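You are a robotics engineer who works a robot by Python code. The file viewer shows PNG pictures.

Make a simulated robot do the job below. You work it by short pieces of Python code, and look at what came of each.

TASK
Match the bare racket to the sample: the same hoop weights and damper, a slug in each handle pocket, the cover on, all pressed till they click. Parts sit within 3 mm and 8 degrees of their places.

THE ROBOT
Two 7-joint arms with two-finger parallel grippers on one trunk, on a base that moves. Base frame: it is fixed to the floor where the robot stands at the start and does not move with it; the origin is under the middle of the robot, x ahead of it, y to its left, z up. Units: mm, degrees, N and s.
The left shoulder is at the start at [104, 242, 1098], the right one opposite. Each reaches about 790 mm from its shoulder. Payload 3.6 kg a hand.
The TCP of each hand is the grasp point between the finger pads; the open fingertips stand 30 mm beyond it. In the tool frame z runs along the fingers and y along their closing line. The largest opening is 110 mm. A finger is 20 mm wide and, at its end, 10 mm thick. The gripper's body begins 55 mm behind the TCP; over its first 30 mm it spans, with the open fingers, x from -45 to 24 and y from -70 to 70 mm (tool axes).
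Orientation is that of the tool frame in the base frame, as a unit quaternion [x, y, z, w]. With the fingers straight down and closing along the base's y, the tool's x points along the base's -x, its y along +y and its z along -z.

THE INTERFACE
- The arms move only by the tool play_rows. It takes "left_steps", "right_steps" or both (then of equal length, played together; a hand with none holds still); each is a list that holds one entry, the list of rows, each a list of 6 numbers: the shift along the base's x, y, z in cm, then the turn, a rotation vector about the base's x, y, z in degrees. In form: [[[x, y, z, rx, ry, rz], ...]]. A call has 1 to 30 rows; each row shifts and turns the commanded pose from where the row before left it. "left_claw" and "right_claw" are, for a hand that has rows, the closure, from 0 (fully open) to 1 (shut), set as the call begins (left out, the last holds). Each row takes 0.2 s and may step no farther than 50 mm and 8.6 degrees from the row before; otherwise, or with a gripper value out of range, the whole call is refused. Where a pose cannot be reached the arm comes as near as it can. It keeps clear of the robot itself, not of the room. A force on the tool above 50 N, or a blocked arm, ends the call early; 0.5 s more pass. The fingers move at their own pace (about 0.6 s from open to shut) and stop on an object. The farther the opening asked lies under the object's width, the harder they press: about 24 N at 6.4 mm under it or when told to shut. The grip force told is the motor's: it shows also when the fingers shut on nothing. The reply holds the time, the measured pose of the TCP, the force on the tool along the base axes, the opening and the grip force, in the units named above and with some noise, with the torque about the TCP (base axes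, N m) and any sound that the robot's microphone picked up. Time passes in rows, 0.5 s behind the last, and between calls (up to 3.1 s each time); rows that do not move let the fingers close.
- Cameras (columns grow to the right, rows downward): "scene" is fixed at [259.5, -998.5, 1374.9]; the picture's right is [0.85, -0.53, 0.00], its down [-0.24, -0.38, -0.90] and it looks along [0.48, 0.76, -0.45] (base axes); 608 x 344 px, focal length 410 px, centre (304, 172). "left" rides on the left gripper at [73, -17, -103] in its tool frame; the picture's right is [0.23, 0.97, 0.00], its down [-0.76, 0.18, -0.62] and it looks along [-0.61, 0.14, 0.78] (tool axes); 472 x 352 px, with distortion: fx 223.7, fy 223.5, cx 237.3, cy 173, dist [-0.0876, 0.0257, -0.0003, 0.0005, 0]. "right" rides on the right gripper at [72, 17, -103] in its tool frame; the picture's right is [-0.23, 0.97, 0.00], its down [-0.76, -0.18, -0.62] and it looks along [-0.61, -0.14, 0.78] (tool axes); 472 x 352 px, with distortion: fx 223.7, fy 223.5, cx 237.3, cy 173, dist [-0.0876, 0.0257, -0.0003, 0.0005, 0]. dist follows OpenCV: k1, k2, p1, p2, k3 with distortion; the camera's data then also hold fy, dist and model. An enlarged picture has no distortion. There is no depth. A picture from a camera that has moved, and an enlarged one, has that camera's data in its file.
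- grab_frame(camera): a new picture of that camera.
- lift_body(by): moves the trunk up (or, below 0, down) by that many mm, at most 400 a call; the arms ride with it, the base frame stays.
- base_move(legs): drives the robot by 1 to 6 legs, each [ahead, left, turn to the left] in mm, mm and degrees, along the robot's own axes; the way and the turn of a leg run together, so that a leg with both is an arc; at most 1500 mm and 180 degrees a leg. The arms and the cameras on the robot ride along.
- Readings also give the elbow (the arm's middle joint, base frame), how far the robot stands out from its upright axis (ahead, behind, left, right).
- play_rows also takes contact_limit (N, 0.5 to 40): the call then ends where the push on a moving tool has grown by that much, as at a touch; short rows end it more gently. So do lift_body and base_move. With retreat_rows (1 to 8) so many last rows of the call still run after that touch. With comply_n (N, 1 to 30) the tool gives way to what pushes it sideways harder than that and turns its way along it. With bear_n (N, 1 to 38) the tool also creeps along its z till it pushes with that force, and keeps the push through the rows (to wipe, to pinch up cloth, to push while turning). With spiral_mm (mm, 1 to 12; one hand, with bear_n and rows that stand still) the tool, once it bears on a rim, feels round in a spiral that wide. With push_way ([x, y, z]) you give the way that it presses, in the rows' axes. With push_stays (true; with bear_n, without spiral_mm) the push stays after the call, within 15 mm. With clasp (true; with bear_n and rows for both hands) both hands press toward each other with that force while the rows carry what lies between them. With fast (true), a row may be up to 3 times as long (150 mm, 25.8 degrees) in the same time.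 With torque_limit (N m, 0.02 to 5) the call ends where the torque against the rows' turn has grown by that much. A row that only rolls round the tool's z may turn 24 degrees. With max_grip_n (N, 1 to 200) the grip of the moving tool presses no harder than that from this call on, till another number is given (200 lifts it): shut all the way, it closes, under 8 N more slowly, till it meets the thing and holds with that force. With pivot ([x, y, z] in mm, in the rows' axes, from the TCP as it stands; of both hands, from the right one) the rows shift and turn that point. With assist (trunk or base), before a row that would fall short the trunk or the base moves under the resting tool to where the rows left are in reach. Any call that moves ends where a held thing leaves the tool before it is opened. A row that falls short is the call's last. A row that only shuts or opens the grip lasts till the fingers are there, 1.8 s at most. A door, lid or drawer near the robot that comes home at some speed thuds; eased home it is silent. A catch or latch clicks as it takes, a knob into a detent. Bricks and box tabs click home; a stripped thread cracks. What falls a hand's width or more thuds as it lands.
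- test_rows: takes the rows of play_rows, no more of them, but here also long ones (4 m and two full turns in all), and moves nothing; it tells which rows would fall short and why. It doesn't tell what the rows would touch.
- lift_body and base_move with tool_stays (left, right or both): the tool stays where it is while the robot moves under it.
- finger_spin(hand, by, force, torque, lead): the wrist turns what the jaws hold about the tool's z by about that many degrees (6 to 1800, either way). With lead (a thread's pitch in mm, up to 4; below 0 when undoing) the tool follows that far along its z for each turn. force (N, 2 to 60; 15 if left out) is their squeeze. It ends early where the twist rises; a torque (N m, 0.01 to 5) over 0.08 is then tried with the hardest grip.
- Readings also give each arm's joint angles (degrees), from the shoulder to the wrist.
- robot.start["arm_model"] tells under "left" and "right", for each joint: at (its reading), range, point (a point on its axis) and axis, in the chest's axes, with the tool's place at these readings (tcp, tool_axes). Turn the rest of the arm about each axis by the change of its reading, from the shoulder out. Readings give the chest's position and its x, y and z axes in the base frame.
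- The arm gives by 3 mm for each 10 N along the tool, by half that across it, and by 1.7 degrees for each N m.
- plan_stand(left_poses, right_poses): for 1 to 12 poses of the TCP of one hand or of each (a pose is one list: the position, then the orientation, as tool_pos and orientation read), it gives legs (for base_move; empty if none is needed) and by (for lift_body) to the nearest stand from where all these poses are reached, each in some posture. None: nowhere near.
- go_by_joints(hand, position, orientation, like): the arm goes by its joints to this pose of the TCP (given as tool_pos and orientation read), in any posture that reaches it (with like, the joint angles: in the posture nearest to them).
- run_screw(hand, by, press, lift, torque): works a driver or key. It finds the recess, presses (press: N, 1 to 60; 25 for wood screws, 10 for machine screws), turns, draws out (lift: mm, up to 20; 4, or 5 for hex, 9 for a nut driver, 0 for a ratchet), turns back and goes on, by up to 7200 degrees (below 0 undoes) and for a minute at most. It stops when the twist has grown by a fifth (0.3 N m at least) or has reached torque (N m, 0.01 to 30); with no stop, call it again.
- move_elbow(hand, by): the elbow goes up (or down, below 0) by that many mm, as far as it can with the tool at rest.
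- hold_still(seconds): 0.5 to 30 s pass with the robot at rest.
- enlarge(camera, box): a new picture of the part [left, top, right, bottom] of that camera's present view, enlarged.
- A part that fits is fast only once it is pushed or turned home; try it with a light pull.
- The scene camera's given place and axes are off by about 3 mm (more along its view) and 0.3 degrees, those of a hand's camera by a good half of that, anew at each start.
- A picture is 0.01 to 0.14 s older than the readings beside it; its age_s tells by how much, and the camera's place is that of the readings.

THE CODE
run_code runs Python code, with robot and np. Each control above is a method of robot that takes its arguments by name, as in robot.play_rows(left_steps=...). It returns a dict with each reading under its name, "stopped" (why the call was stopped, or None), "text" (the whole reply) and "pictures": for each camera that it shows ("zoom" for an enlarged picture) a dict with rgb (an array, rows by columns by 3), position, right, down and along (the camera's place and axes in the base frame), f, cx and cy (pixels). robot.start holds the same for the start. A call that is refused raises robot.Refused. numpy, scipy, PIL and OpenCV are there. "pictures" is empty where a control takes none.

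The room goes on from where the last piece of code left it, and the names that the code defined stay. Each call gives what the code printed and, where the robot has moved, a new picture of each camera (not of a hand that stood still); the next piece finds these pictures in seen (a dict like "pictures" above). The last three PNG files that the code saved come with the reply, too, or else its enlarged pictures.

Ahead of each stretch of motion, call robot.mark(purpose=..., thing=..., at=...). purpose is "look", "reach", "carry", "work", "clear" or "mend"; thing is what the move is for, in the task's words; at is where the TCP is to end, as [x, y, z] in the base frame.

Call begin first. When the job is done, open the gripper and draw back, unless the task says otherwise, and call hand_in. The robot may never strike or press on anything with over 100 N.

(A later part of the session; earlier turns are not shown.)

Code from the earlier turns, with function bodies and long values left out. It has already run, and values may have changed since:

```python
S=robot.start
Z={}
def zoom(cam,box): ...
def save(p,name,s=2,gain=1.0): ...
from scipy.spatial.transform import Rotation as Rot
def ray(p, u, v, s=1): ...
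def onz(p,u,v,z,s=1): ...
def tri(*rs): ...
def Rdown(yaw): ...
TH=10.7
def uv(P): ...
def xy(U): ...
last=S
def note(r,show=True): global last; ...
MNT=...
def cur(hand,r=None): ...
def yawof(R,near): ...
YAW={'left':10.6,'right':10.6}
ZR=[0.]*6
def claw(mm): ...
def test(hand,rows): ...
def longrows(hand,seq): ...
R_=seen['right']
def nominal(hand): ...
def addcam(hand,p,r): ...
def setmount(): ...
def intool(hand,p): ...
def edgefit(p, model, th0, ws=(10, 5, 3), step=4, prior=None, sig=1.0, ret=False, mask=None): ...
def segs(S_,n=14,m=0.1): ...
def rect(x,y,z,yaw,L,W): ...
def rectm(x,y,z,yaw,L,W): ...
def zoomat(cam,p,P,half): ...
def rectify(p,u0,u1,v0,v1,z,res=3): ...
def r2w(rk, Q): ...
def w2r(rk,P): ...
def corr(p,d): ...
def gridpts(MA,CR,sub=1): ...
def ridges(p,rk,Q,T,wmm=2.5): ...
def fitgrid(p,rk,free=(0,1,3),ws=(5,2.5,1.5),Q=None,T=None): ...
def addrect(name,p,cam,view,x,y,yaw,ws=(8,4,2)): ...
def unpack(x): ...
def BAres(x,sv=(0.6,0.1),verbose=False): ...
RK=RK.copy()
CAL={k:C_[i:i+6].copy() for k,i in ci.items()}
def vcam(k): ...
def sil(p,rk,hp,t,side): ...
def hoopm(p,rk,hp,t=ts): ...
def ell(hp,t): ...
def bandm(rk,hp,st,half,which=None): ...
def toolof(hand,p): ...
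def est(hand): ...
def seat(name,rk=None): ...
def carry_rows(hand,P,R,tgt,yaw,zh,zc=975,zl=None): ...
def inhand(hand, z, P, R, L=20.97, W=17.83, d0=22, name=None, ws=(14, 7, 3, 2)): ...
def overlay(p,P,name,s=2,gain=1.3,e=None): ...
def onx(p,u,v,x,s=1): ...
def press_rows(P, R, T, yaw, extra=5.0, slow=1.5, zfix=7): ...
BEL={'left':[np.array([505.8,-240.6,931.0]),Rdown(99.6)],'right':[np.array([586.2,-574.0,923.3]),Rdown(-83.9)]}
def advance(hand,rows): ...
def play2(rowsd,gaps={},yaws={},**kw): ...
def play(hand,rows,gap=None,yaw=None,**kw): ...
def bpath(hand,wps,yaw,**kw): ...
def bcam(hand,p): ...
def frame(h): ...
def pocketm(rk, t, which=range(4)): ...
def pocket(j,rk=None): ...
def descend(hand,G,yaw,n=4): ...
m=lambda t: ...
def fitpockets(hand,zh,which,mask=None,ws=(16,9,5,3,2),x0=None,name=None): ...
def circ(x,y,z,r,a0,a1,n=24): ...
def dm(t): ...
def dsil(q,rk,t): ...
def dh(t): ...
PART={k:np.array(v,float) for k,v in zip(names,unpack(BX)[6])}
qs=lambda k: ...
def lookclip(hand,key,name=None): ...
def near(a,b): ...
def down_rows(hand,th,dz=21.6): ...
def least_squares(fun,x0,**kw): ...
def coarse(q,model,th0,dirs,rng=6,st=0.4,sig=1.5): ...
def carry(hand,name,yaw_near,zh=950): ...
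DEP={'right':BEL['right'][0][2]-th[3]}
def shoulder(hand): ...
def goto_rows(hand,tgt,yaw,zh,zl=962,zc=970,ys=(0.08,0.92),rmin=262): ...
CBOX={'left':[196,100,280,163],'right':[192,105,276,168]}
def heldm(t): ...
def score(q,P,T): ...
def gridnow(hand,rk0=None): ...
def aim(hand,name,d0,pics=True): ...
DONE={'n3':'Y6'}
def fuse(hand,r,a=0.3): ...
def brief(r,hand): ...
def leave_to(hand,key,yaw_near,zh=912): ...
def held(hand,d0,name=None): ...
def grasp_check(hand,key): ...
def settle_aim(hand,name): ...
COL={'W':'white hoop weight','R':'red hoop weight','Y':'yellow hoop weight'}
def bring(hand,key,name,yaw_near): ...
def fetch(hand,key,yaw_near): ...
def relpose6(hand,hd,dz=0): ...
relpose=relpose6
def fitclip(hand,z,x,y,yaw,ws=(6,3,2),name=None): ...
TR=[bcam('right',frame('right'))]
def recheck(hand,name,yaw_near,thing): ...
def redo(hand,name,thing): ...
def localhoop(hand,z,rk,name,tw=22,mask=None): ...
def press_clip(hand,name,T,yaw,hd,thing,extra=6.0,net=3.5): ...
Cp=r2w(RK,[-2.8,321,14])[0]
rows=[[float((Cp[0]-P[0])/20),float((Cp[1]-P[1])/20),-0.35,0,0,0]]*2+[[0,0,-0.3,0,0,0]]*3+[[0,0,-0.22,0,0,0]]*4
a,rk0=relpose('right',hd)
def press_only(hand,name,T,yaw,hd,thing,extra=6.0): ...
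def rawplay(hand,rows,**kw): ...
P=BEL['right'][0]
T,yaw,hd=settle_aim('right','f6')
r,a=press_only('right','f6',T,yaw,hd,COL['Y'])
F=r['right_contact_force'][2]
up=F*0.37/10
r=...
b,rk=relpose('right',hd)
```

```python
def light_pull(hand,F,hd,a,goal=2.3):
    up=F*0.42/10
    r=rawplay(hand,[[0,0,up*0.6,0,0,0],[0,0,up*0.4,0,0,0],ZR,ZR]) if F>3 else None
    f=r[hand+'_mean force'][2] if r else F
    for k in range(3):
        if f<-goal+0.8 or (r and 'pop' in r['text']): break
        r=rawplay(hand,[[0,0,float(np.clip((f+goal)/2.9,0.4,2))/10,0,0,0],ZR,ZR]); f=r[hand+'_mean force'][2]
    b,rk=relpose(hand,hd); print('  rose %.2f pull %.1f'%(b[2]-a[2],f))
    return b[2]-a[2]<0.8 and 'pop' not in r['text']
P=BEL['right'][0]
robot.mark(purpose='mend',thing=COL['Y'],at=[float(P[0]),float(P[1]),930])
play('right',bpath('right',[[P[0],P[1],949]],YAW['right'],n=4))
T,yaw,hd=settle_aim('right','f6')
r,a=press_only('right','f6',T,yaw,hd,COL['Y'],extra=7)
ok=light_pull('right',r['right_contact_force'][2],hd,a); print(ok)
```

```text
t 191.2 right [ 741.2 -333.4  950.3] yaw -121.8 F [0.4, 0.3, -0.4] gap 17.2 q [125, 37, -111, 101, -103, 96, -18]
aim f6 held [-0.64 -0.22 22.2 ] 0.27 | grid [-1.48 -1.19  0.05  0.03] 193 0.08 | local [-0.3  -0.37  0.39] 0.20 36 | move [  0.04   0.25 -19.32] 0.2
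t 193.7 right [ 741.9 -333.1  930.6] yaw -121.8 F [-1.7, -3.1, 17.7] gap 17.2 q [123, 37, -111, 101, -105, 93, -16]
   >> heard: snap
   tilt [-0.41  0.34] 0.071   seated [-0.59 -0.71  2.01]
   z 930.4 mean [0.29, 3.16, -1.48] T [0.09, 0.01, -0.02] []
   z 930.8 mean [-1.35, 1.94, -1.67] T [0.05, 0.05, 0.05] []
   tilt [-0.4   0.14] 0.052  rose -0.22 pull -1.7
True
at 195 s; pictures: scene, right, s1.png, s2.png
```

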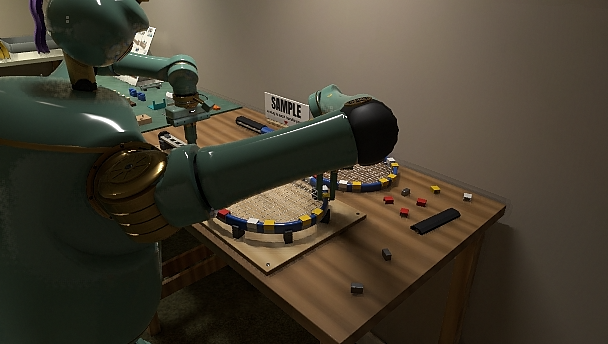

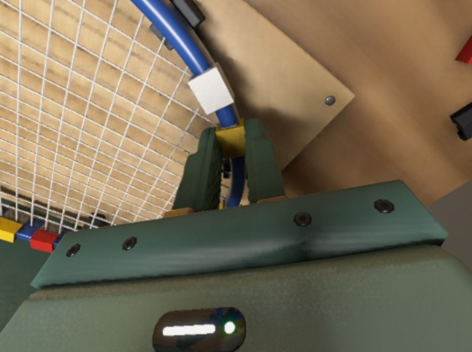

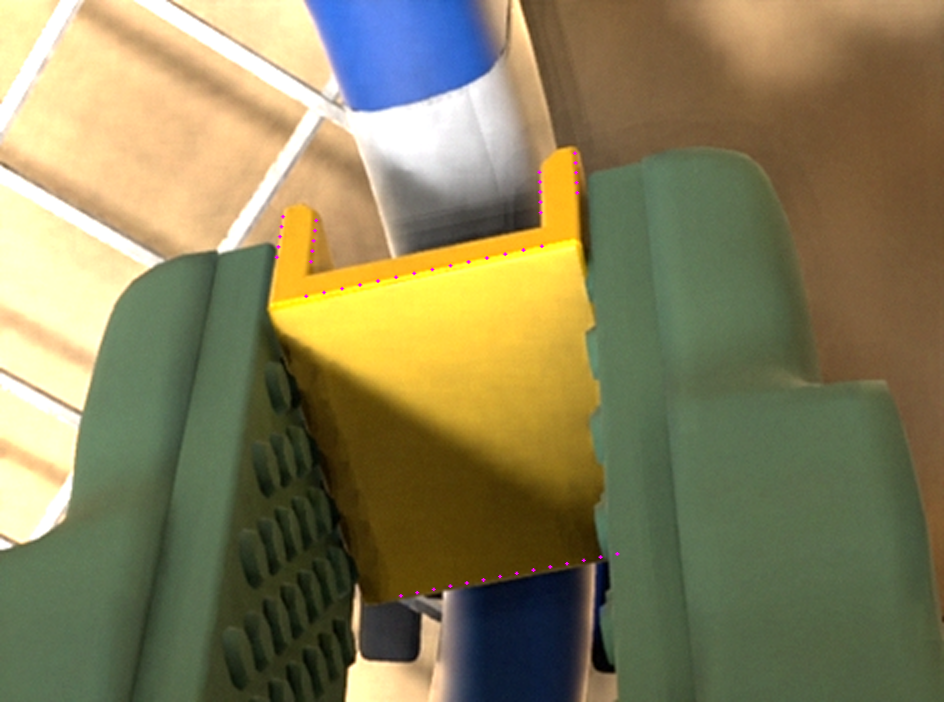

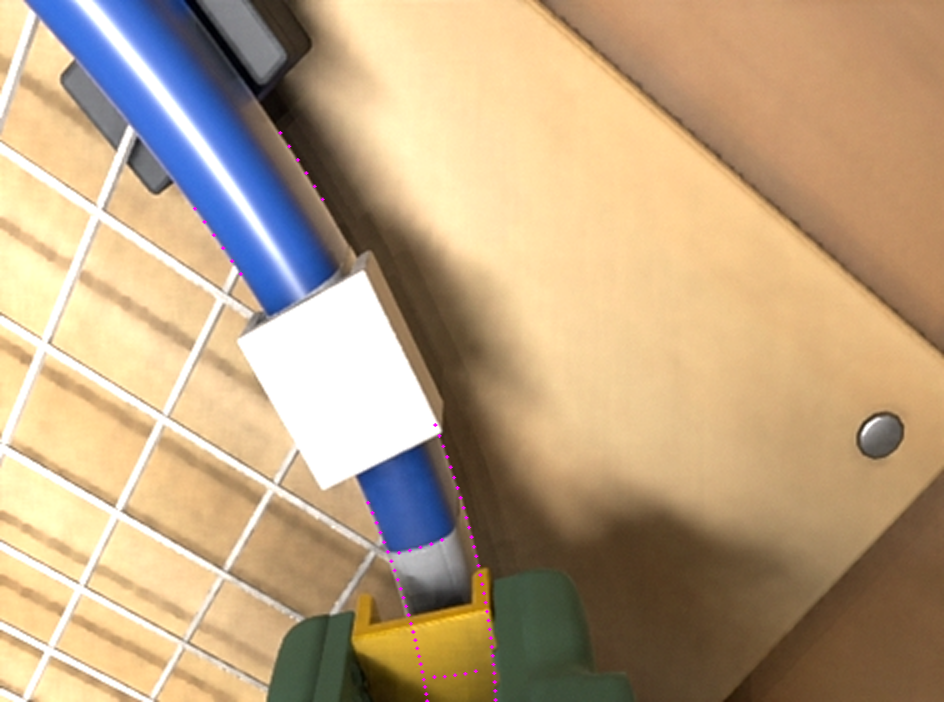

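```python
fetch('right','R3',-143)
T,yaw,hd=bring('right','R3','n2',-89)
TR.append(bcam('right',frame('right'))); print(last['left_contact_force'])
```

```text
t 197.9 right [ 907.2 -425.2  913.2] yaw -143.3 F [-0.9, 0.2, -0.3] gap 30.0 q [114, 28, -114, 49, -100, 98, -38]
look R3 [ 903.53 -426.73   37.56  858.96] moved [-2.94 -0.74  0.69] med 0.14 56
t 199.1 right [ 902.  -427.4  883.2] yaw -142.7 F [-0.3, -0.4, -0.3] gap 30.0 q [111, 29, -114, 52, -100, 94, -35]
look R3 [ 905.29 -426.06   38.15  860.83] moved [-1.18 -0.06  1.29] med 0.46 56
   grasp offset [-1.96 -0.92 21.3 ]
t 203.5 right [ 502.8 -205.5  949.5] yaw -89.5 F [-0.3, -0.4, 0.2] gap 17.3 q [124, 12, -96, 128, -103, 92, 6]
aim n2 held [ 2.78  0.02 21.37] 0.51 | grid [-0.16 -1.16  1.26 -0.08] 220 0.06 | local [-0.5   0.17  0.32] 0.74 38 | move [ -0.19  -3.7  -19.57] -0.1
t 204.4 right [ 501.3 -207.2  942.5] yaw -89.4 F [-0.4, 0.3, 0.9] gap 17.3 q [123, 12, -97, 129, -104, 91, 6]
   reading-belief [-0.53  1.59 -1.24] [-0.09 -0.2   0.19]
aim n2 held [ 2.78  0.07 21.37] 0.52 | grid [-1.03 -1.81  0.74 -0.13] 204 0.05 | local [-0.5   0.29  0.23] 0.81 35 | move [ -0.79  -1.01 -13.15] -0.1
[-2.6, 6.3, 29.9]
at 204 s; pictures: scene, right, s1.png, s2.png
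```

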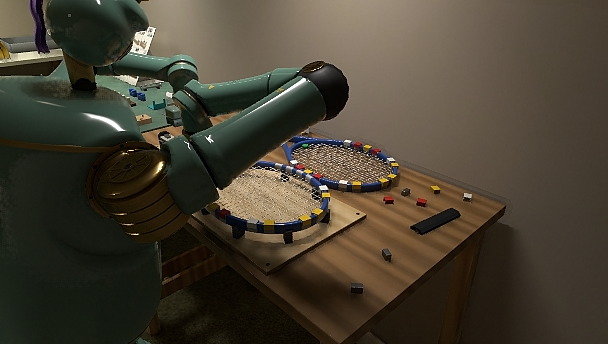

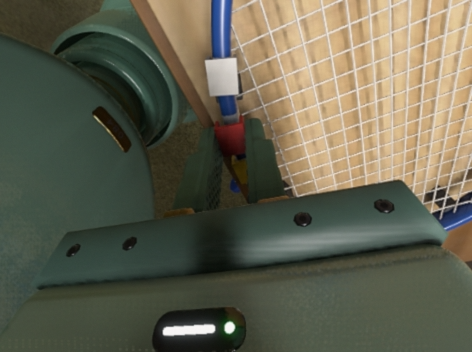

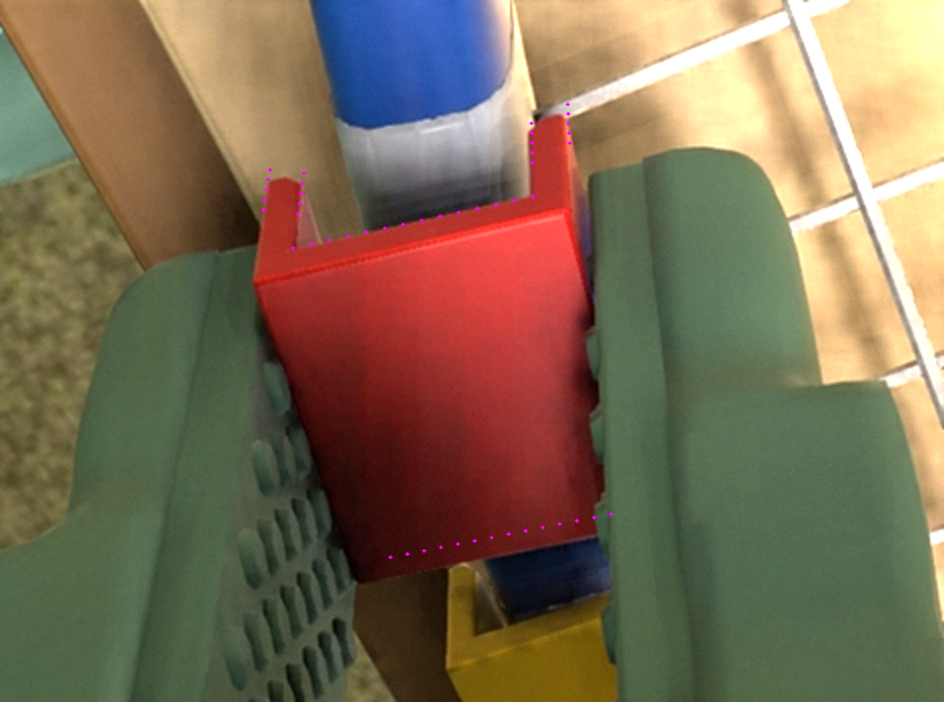

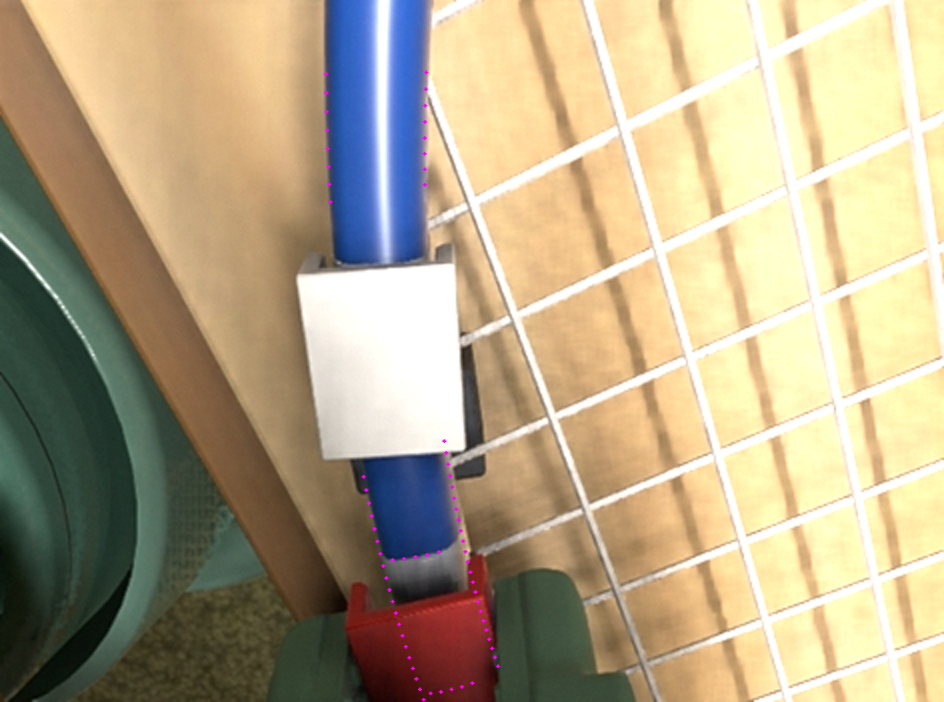

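```python
def heldm(t):
    x,y,d=t; f=x+10.48; b=x-10.48
    A=segs([((f,y-8.9,d),(f,y+8.9,d)),((b,y-8.9,d),(b,y+8.9,d)),((f,y-6.7,d+2.8),(f,y+6.7,d+2.8))],n=14,m=0.12)
    Bm=segs([((f,y+s*6.75,d+3.5),(f,y+s*6.75,d+10)) for s in (1,-1)]+[((f,y+s*8.9,d+5),(f,y+s*8.9,d+11.5)) for s in (1,-1)],n=5)
    return np.vstack([A[0],Bm[0]]),np.vstack([A[1],Bm[1]])
def held(hand,d0,name=None):
    z=zoom(hand,CBOX[hand]); q=corr(intool(hand,z),CAL[hand])
    x0=max(np.arange(-3.5,3.51,0.1),key=lambda x:score(q,*heldm([x,-0.15,d0])))
    th,i=edgefit(q,heldm,[x0,0,d0],ws=(3,2),prior=lambda t:[(t[2]-d0)/0.01,t[1]/0.5,(t[0]-x0)/2])
    if name: overlay(q,heldm(th)[0],name,gain=2.2)
    return th,i
T,yaw,hd,rk,good=aim('right','n2',21.2); print(good)
```

```text
aim n2 held [ 1.51 -0.4  21.2 ] 0.51 | grid [-1.03 -1.81  0.74 -0.13] 204 0.05 | local [-0.51  0.27  0.25] 0.86 36 | move [ -0.33   0.25 -13.31] -0.1
True
at 204 s; pictures: s1.png, s2.png
```

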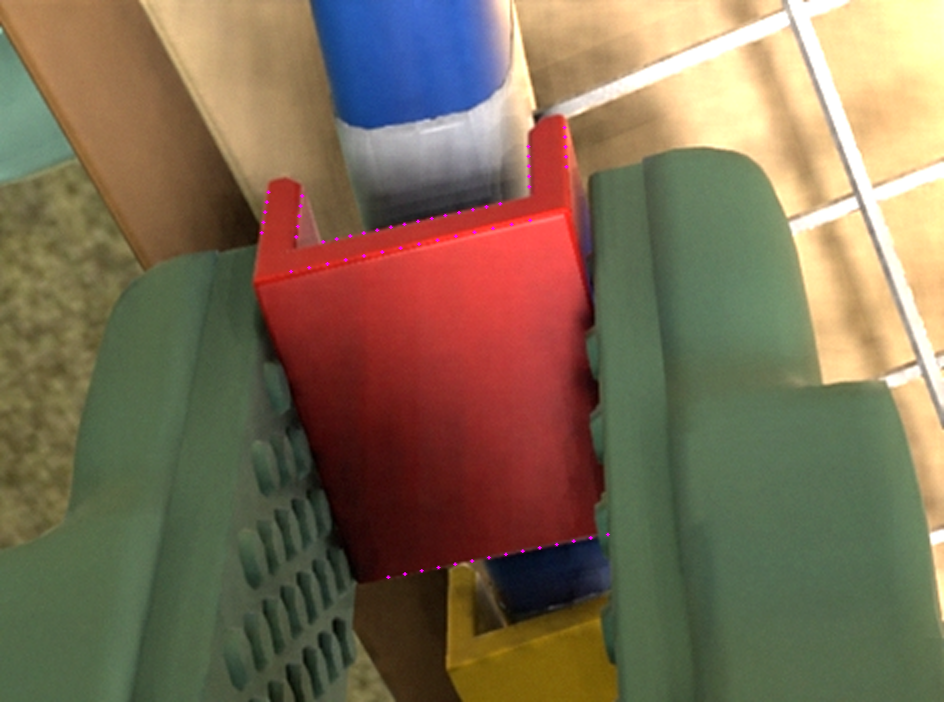

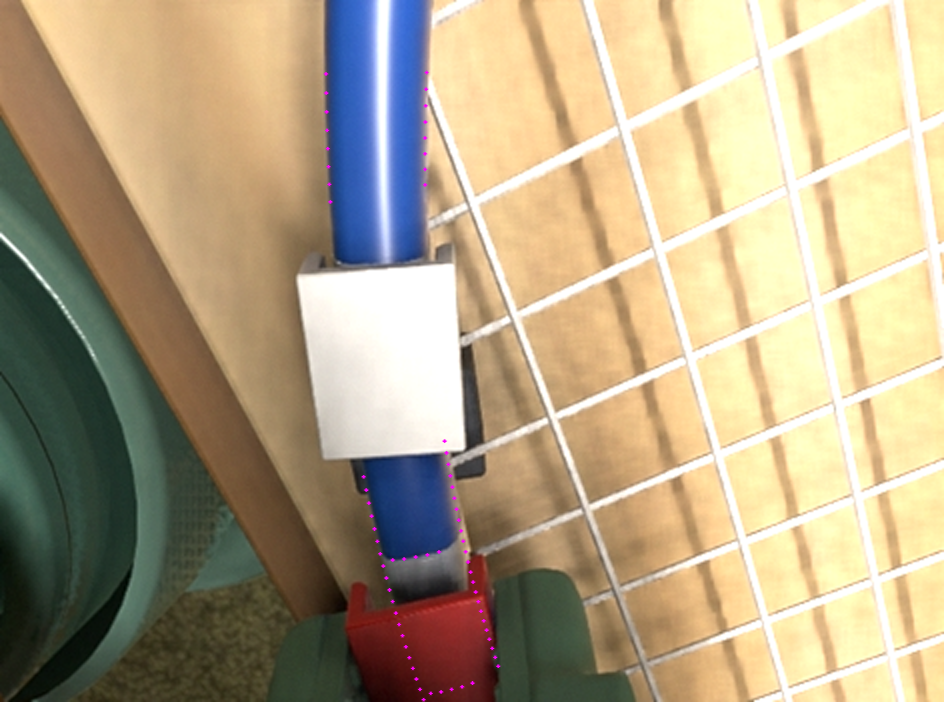

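```python
r,a=press_only('right','n2',T,yaw,hd,COL['R'])
ok=light_pull('right',r['right_contact_force'][2],hd,a); print(ok)
if ok: DONE['n2']='R3'
# the trunk's front, from the side views
for i,q in enumerate(TR): save(q,'s%d.png'%(i+1),gain=2.2); print(q['position'],q['along'])
```

```text
t 206.8 right [ 502.4 -208.7  929. ] yaw -89.4 F [3.6, -4.8, 15.1] gap 17.3 q [122, 12, -99, 129, -106, 90, 8]
   >> heard: snap
   reading-belief [-0.2  -0.09 -2.15] [-0.14 -0.28  0.21]
   tilt [0.2  0.16] 0.060   seated [-0.38 -1.15  1.75]
   z 930.0 mean [-0.34, 0.3, -1.76] T [0.01, -0.04, -0.01] ['heard: pop']
   tilt [0.07 0.09] 0.045  rose 2.46 pull -1.8
False
[ 519.74 -350.   1051.6 ] [-0.07  0.62 -0.78]
[ 519.87 -136.68 1044.49] [-0.13 -0.61 -0.78]
at 208 s; pictures: scene, right, s1.png, s2.png
```

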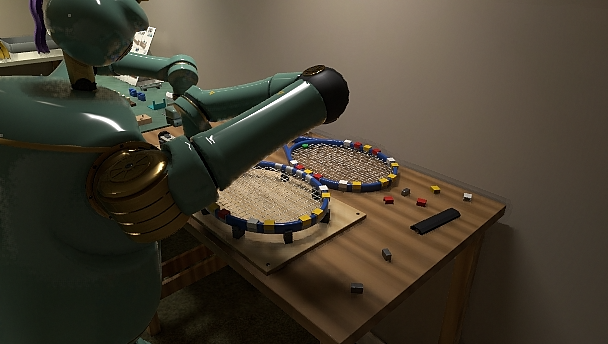

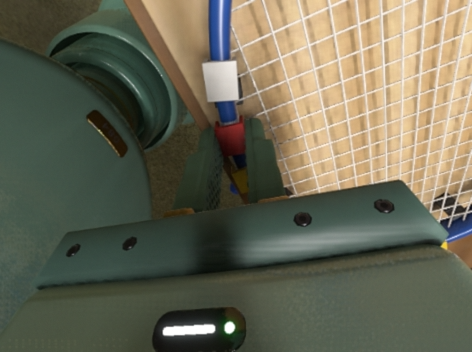

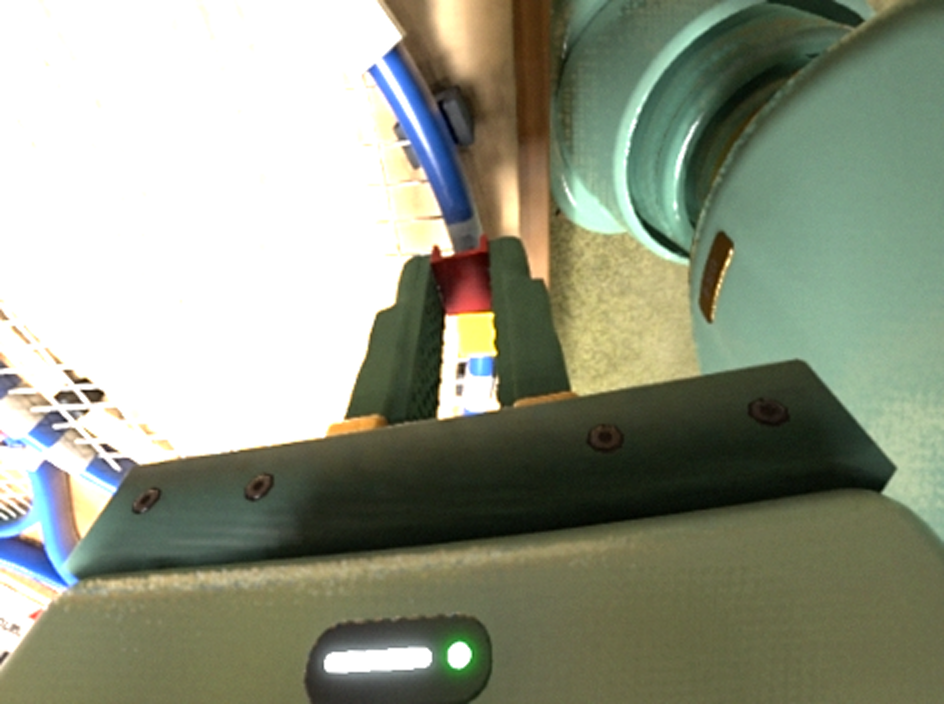

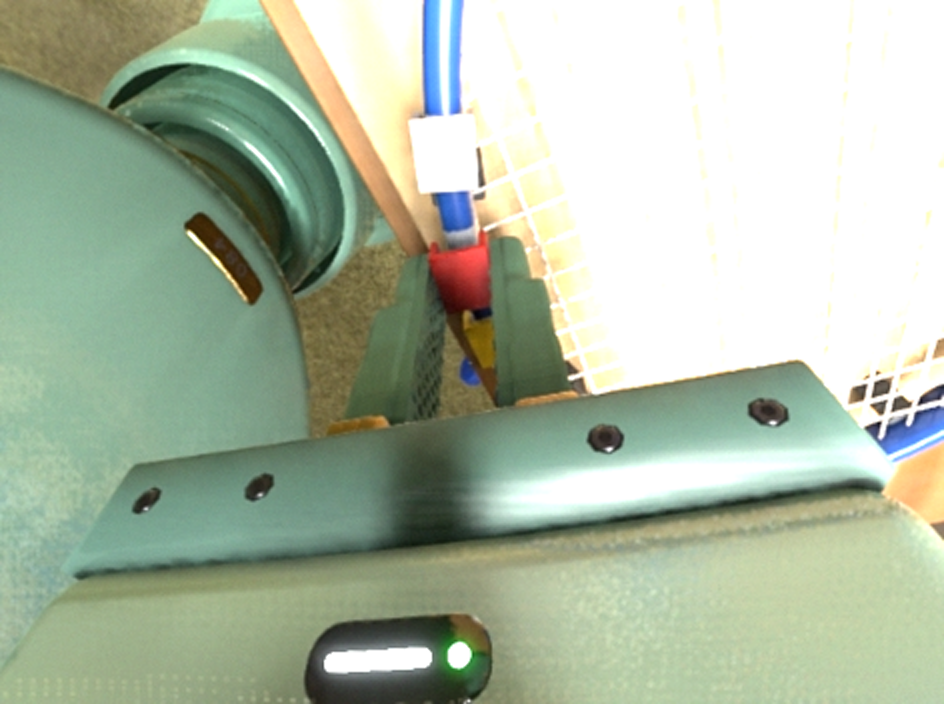

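```python
P=BEL['right'][0]; Pl=BEL['left'][0]
robot.mark(purpose='mend',thing=COL['R'],at=[float(P[0]),float(P[1]),929])
rl=bpath('left',[[Pl[0],Pl[1],985],[470,150,1100]],95,vmax=36)
rr=bpath('right',[[P[0],P[1]+0.8,949]],YAW['right'],n=4)
r=play2({'left':rl,'right':[ZR]*(len(rl)-5)+rr+[ZR]},{},{'left':95})
DEP['right']=21.2
T,yaw,hd=settle_aim('right','n2')
r,a=press_only('right','n2',T,yaw,hd,COL['R'],extra=5)
def light_pull(hand,F,hd,a,k=0.33):
    up=(F*k+0.3)/10
    r=rawplay(hand,[[0,0,up*0.6,0,0,0],[0,0,up*0.4,0,0,0],ZR,ZR]); f=r[hand+'_mean force'][2]
    for j in range(3):
        if f<-1.0 or 'pop' in r['text']: break
        r=rawplay(hand,[[0,0,float(np.clip((f+2.2)/2.7,0.7,2))/10,0,0,0],ZR,ZR]); f=r[hand+'_mean force'][2]
    b,rk=relpose(hand,hd); print('  rose %.2f pull %.1f'%(b[2]-a[2],f))
    return b[2]-a[2]<0.8 and 'pop' not in r['text']
ok=light_pull('right',r['right_contact_force'][2],hd,a); print(ok)
if ok: DONE['n2']='R3'
```

```text
t 210.5 left [ 471.5  146.9 1099.2] yaw 95.1 F [-0.9, 0.0, 0.4] gap 0.1 q [156, 77, -106, 126, -116, 145, -100]
   reading-belief [ 1.23 -2.2  -0.72] [ 0.06 -0.08 -0.01]
t 210.5 right [ 501.8 -206.7  950.2] yaw -89.4 F [-0.2, -0.2, 0.6] gap 17.3 q [124, 12, -96, 128, -103, 92, 6]
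aim n2 held [ 1.5  -0.35 21.2 ] 0.48 | grid [-0.59 -1.74  0.66 -0.1 ] 212 0.07 | local [-0.52  0.34  0.15] 0.69 40 | move [  0.03  -1.05 -19.61] -0.0
t 212.7 right [ 501.2 -209.2  928.3] yaw -89.4 F [0.6, -2.1, 13.6] gap 17.3 q [122, 12, -99, 129, -106, 90, 8]
   >> heard: snap
   reading-belief [-0.17 -0.15 -2.33] [-0.2  -0.12  0.15]
   tilt [0.24 0.04] 0.050   seated [-0.34 -1.18  1.75]
   z 929.4 mean [-1.29, -0.04, 1.75] T [-0.06, 0.01, 0.01] []
   z 930.9 mean [-0.04, -0.13, -1.16] T [-0.08, -0.01, 0.0] []
   tilt [0.22 0.12] 0.054  rose 0.03 pull -1.2
True
at 214 s; pictures: scene, left, s1.png, s2.png
```

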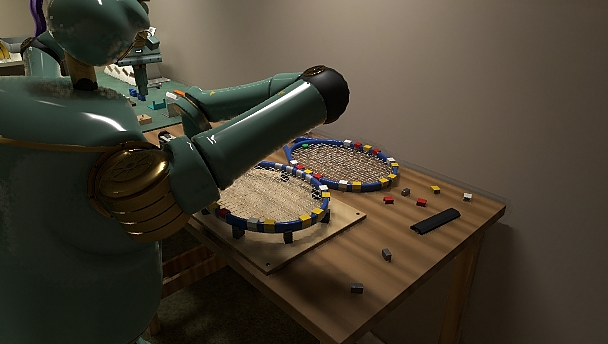

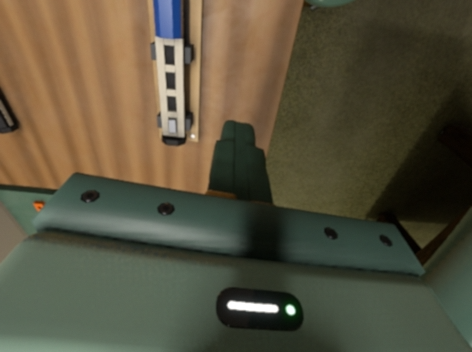

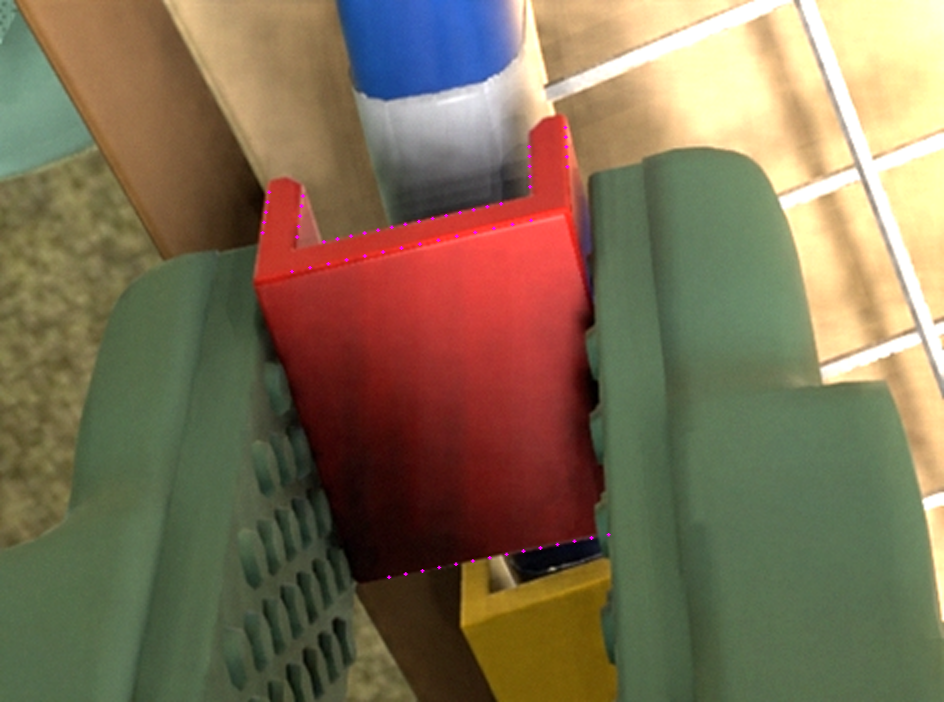

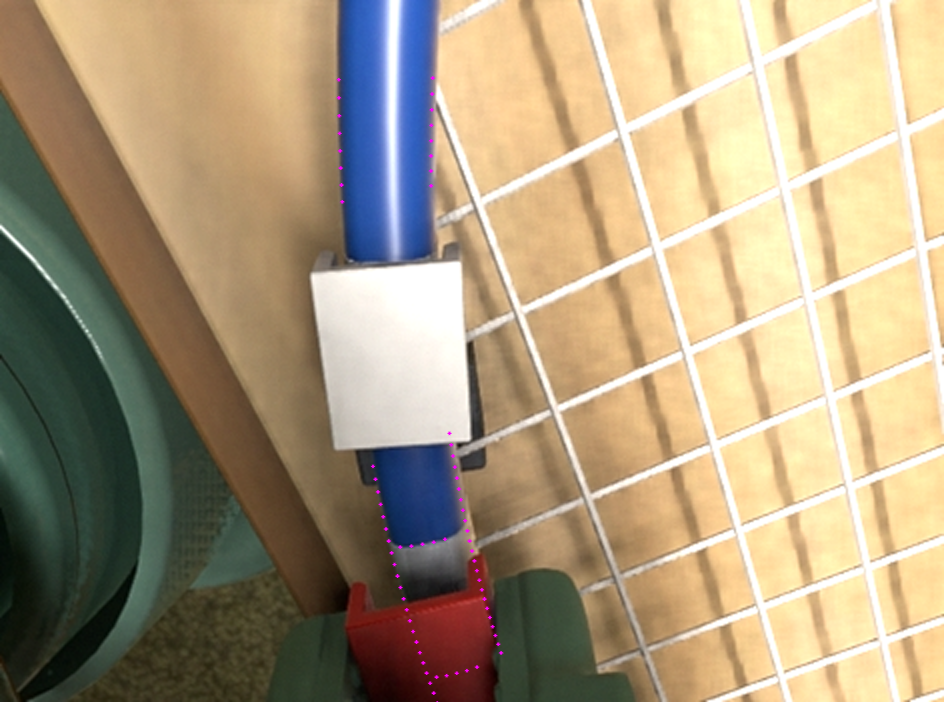

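```python
bx,by,bh=last['robot x, y, heading']; print(bx,by,bh,last['chest position'],last['stands out'],last['trunk travel left (down, up)'])
def inrobot(P,st=None):
    x,y,h=st or (bx,by,bh); c,s=np.cos(np.radians(h)),np.sin(np.radians(h)); d=np.array(P[:2])-[x,y]
    return np.array([c*d[0]+s*d[1],-s*d[0]+c*d[1]])
for zz in (850,780):
    print(zz,[inrobot(onz(TR[0],*c,zz,2)).round() for c in [(700,370),(690,280),(705,200),(760,105),(860,20)]],[inrobot(onz(TR[1],*c,zz,2)).round() for c in [(308,420),(305,350),(290,285),(250,215),(150,130),(0,68)]])
q=corr(frame('scene'),CAL['scene'])
for c in [(162,255),(162,290),(158,315),(145,340)]:
    o,d=ray(q,*c); t=((np.array([bx+130,by-40])-o[:2])@d[:2])/(d[:2]@d[:2]); X=o+t*d; print(inrobot(X),X[2],np.degrees(np.arctan2(d[1],d[0]))-90-bh)
print('table edge',[uv(onz(TR[0],*c,848.7,2)) for c in [(549,20),(549,260)]],[uv(onz(TR[1],*c,848.7,2)) for c in [(262,3),(410,255)]])
```

```text
192.4 -251.7 10.6 [276.2, -238.3, 1100.0] [474.0, 327.0, 607.0, 347.0] [-212.0, 551.0]
850 [array([179.,  34.]), array([200., -31.]), array([202., -75.]), array([ 187., -115.]), array([ 156., -143.])] [array([ 159., -104.]), array([193., -55.]), array([212., -17.]), array([218.,  22.]), array([203.,  69.]), array([167., 111.])]
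780 [array([136., 101.]), array([164.,  13.]), array([166., -46.]), array([ 146., -100.]), array([ 105., -138.])] [array([  93., -161.]), array([139., -94.]), array([165., -42.]), array([173.,  10.]), array([153.,  75.]), array([104., 131.])]
[166.01 -79.57] 865.9757573422615 -19.71343355082731
[154.62 -74.82] 779.5661877101107 -18.723731117003645
[138.52 -68.88] 716.5719533983595 -17.34792536345727
[104.64 -59.14] 660.2993549471994 -14.520556597963013
table edge [array([ 417.65, -433.41,  848.7 ]), array([ 416.66, -331.14,  848.7 ])] [array([ 416.49, -199.15,  848.7 ]), array([ 418.01, -310.62,  848.7 ])]
at 214 s; pictures: none, as the robot has not moved
```

```python
q=corr(R_,CAL['right']); im=q['rgb'][100:220,280:472]; save(im,'s1.png',s=6,gain=2.0)
save(zoom('scene',[380,150,608,344]),'s2.png',gain=2.2)
Z['w']=zoom('scene',[200,60,330,140]); save(Z['w'],'s3.png',gain=1.6)
print([uv(onz(q,*c,0)) for c in [(393,141),(310,158),(255,172)]])
```

```text
[array([ 1127.78, -1426.96,     0.  ]), array([  671.64, -1401.67,     0.  ]), array([  351.45, -1403.72,     0.  ])]
at 214 s; pictures: s1.png, s2.png, s3.png
```

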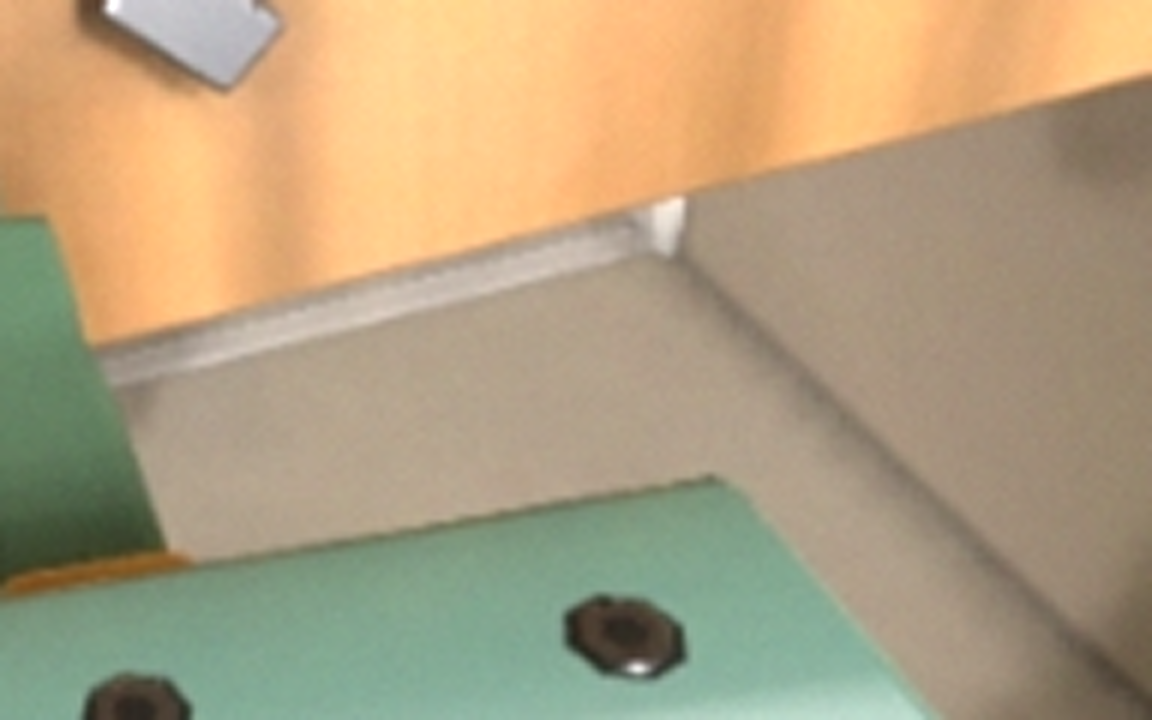

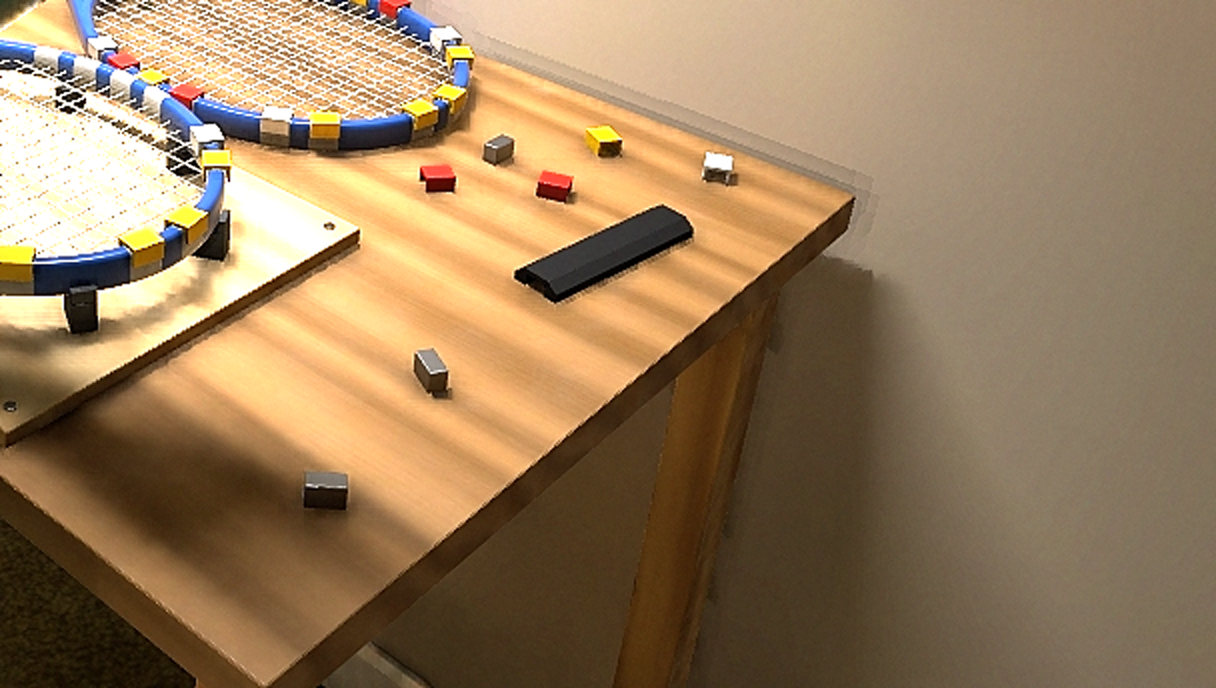

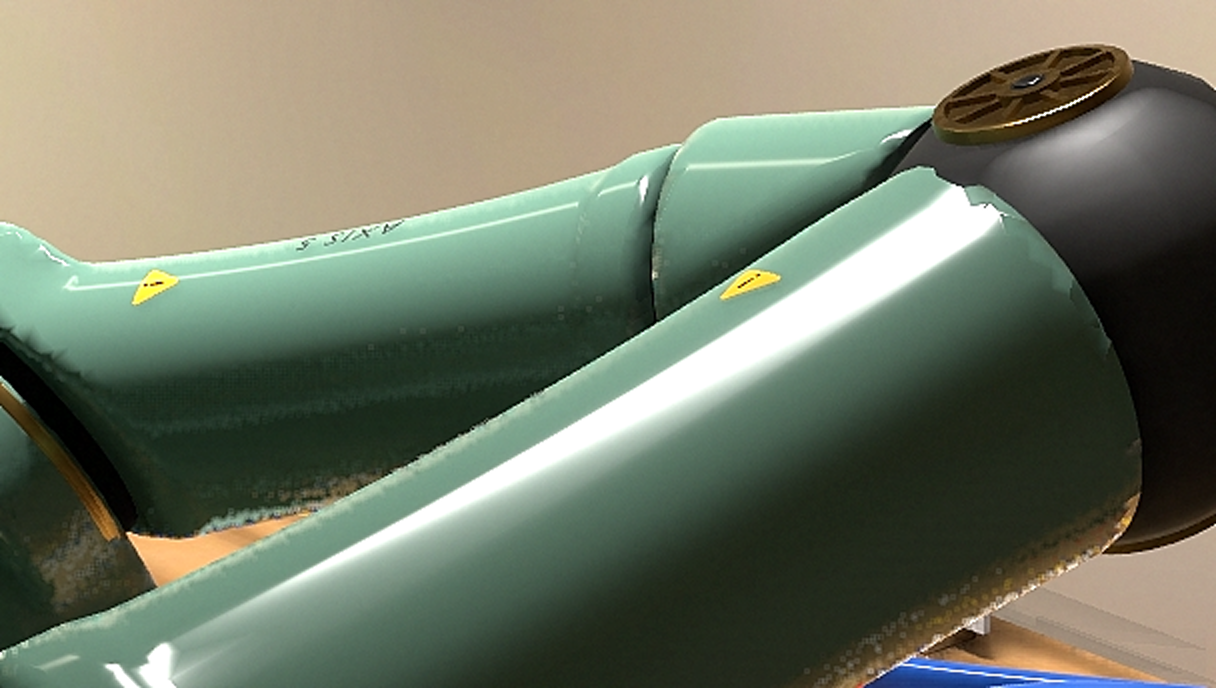

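```python
t,A=MNT['right']; Rr=Rdown(-87.75); q2=dict(R_); q2['position']=np.array([834.5,-539,912.8])+Rr.apply(t); q2['right'],q2['down'],q2['along']=A@Rr.as_matrix().T; q2=corr(q2,CAL['right'])
X,e=tri(ray(q,393,142.8),ray(q2,350.5,148)); print('corner',uv(X),e)
q0=corr(S['pictures']['right'],CAL['right']); save(q0['rgb'][0:120,0:120],'s1.png',s=8,gain=2)
qsn=corr(zoom('scene',[380,150,608,344]),CAL['scene'])
for zz in (70,90,110,130): print(zz,uv(onz(q,393,142.8,zz)),uv(onz(qsn,372,643,zz,2)),uv(onz(qsn,432,686,zz,2)))
def emul(hand,st,seq,start=None):
    # test poses as they would lie for a robot at stand st=(u,v,rel heading)
    x,y=xy(st[:2]); h=st[2]+TH; out=[]
    c,s=np.cos(np.radians(bh)),np.sin(np.radians(bh))
    for Q,w in seq:
        a=inrobot(Q,(x,y,h)); out.append(([bx+c*a[0]-s*a[1],by+s*a[0]+c*a[1],Q[2]],w-h+bh))
    return test(hand,longrows(hand,(start or [])+out))
def cyc(k,yk,tg,yt,z0=882,z1=924):
    p=PART[k]; return [([p[0],p[1],970],yk),([p[0],p[1],z0],yk),([p[0],p[1],970],yk),([tg[0],tg[1],970],yt),([tg[0],tg[1],z1],yt),([tg[0],tg[1],970],yt)]
st0=[([502,-208,970],-89),([700,-300,990],-150)]
for st in [(185,-400,50)]:
    print(emul('right',st,cyc('R1',-206,seat('f4')[0],-86.5)+cyc('R2',-58.5,seat('f2')[0],-68),st0))
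    print(emul('right',st,cyc('R1',-206,seat('f4')[0],-266.5)+cyc('R2',-238.5,seat('f2')[0],-248),st0))
    print(emul('right',st,cyc('Y1',-111,seat('f3')[0],-77)[:5],st0))
    print(emul('right',st,cyc('Y1',-291,seat('f3')[0],-257)[:5],st0))
    print(emul('right',st,cyc('W1',-325,seat('f1')[0],-239)[:5],st0))
```

```text
corner [ 1046.17 -1329.5    133.26] [0.78 0.78]
70 [ 1085.68 -1382.14    70.  ] [1078.97 -342.73   70.  ] [1080.45 -425.37   70.  ]
90 [ 1073.28 -1365.82    90.  ] [1063.44 -353.32   90.  ] [1064.9 -434.7   90. ]
110 [ 1060.88 -1349.49   110.  ] [1047.92 -363.92  110.  ] [1049.35 -444.03  110.  ]
130 [ 1048.47 -1333.17   130.  ] [1032.39 -374.52  130.  ] [1033.8  -453.36  130.  ]
every row is in reach
every row is in reach
every row is in reach
every row is in reach
every row is in reach
at 214 s; pictures: scene, s1.png
```

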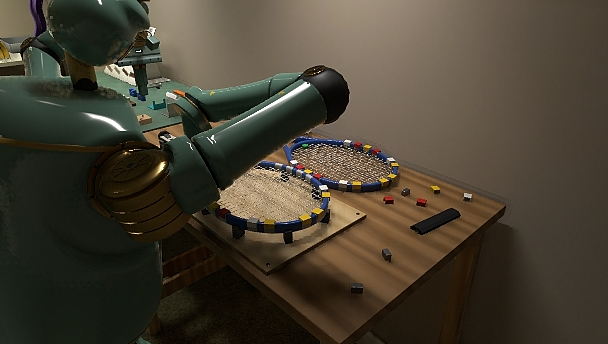

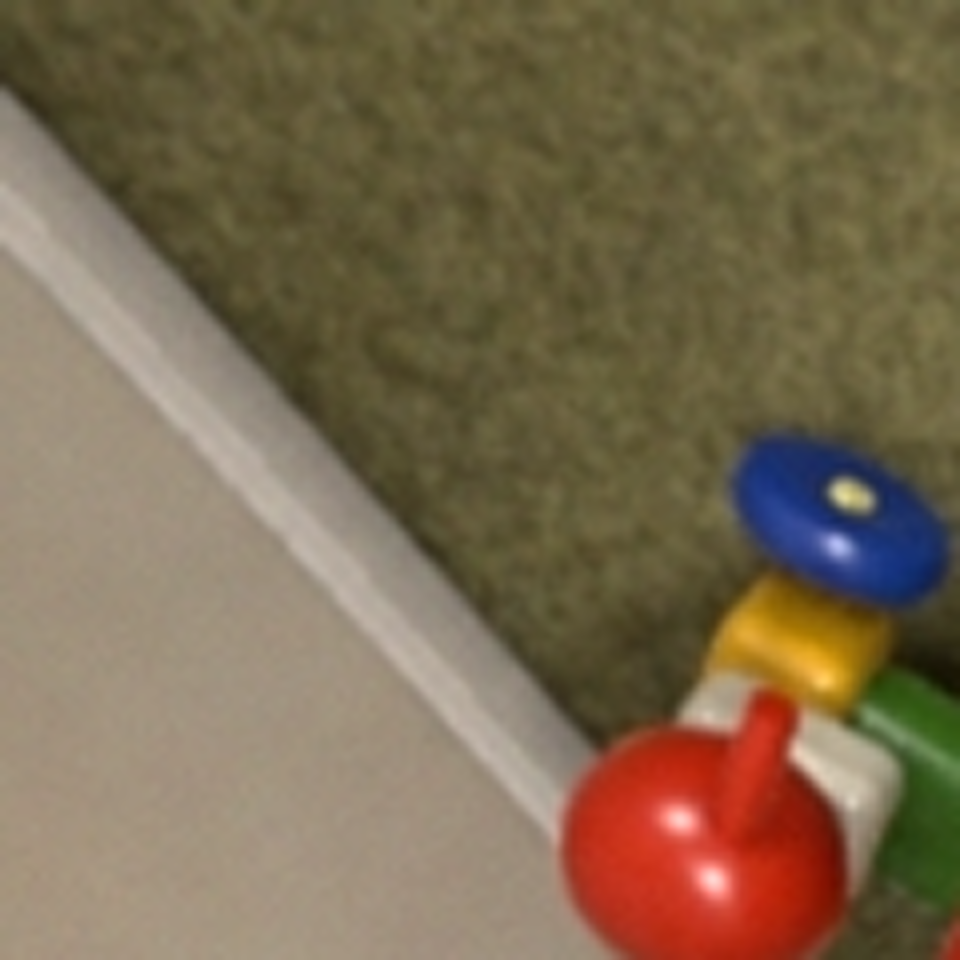

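```python
b0=uv(onz(q0,300,400,0,8)); o,d=ray(q0,262,462,8); o,d=uv(o),uv(d); X=o+d*(b0[1]-o[1])/d[1]; print('skirting',b0,X,uv(onz(q0,252,500,X[2],8)))
P=BEL['right'][0]
robot.mark(purpose='clear',thing=COL['R'],at=[float(P[0])+30,float(P[1])-20,1000])
play('right',[ZR]*2+bpath('right',[[P[0],P[1],965],[P[0]+30,P[1]-20,1000]],-100,vmax=25),gap=30,yaw=-100)
def drive(st):
    global bx,by,bh
    x0,y0,h0=last['robot x, y, heading']; d=inrobot(xy(st[:2]),(x0,y0,h0)); th=st[2]+TH-h0; a=np.radians(th)/2
    c,s=np.cos(a),np.sin(a); leg=np.array([c*d[0]+s*d[1],-s*d[0]+c*d[1]])*(a/s if abs(a)>1e-6 else 1)
    r=robot.base_move(legs=[[float(leg[0]),float(leg[1]),float(th)]]); note(r,False)
    bx,by,bh=r['robot x, y, heading']; print(leg,th,r['stopped'],uv([bx,by]),bh-TH,r['chest position'],r['stands out'],[l for l in r['text'].split('\n') if 'heard' in l])
    Rz=Rot.from_euler('z',bh-h0,degrees=True)
    for h in BEL:
        P,R=BEL[h]; BEL[h]=[Rz.apply(P-[x0,y0,0])+[bx,by,0],Rz*R]; YAW[h]+=bh-h0; fuse(h,r,0.5); print(h,BEL[h][0],YAW[h])
robot.mark(purpose='reach',thing=COL['R'],at=[915,-362,883])
drive((183,-402,50))
```

```text
skirting [  -63.72 -1349.47     0.  ] [  -35.48 -1349.47    69.45] [  -22.84 -1377.23    69.45]
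t 216.3 right [ 532.2 -228.6  999.9] yaw -100.1 F [0.0, -0.5, -0.1] gap 30.4 q [129, 20, -93, 126, -96, 97, 4]
[ -13.73 -129.09] 50.1 None [ 181.56 -403.93] 50.7 [296.0, -288.5, 1099.6] [448.0, 320.0, 607.0, 382.0] []
   reading-belief [3.21 0.91 0.22] [-0.06  0.01 -0.26]
left [ 119.91  106.13 1099.9 ] 145.8
right [450.89 -85.34 999.99] -49.2
at 219 s; pictures: scene, right, left
```

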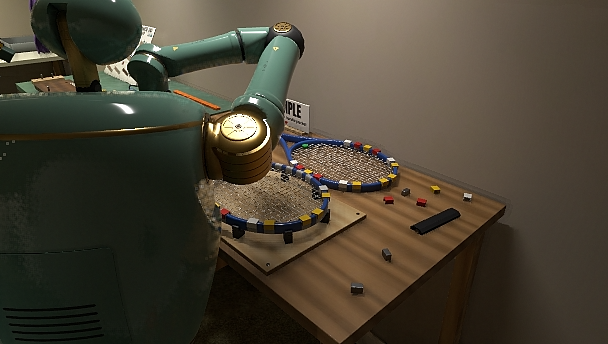

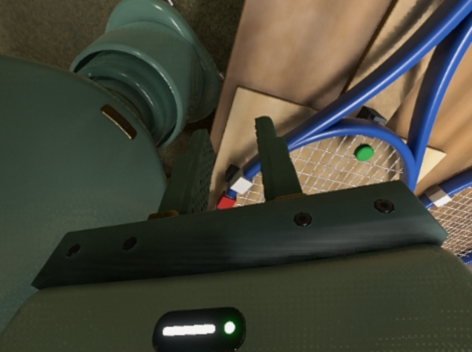

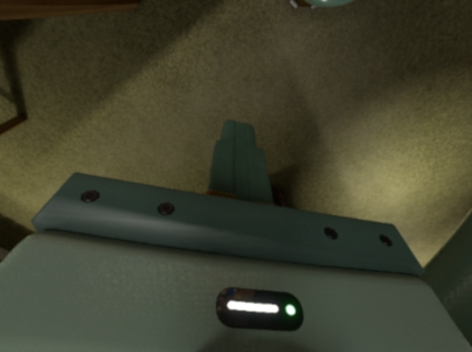

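```python
k='R2'; yaw=near(PART[k][2],-58)
P=BEL['right'][0]
rows=bpath('right',[[760,-200,985],[PART[k][0],PART[k][1],968],[PART[k][0],PART[k][1],912]],yaw)+[ZR]
robot.mark(purpose='reach',thing=COL['R'],at=[float(PART[k][0]),float(PART[k][1]),883])
play('right',rows,yaw=yaw)
th=lookclip('right',k,'s1.png')
qf=bcam('right',frame('right')); zf=bcam('right',zoom('right',[0,0,472,352]))
overlay(zf,np.array([xy([u,-1380,z]) for u in (1040,1060,1080,1100) for z in range(70,1000,60)]),'s2.png',gain=1.8)
```

```text
t 224.3 right [ 978.4 -411.5  912.6] yaw -58.7 F [0.6, -0.2, 0.0] gap 30.4 q [118, 108, -98, 91, -134, 118, -117]
   reading-belief [1.43 1.87 0.26] [-0.01  0.12 -0.31]
look R2 [ 975.25 -416.45  122.11  859.28] moved [-2.26 -2.62  0.59] med 0.11 56
at 224 s; pictures: scene, right, s1.png, s2.png
```

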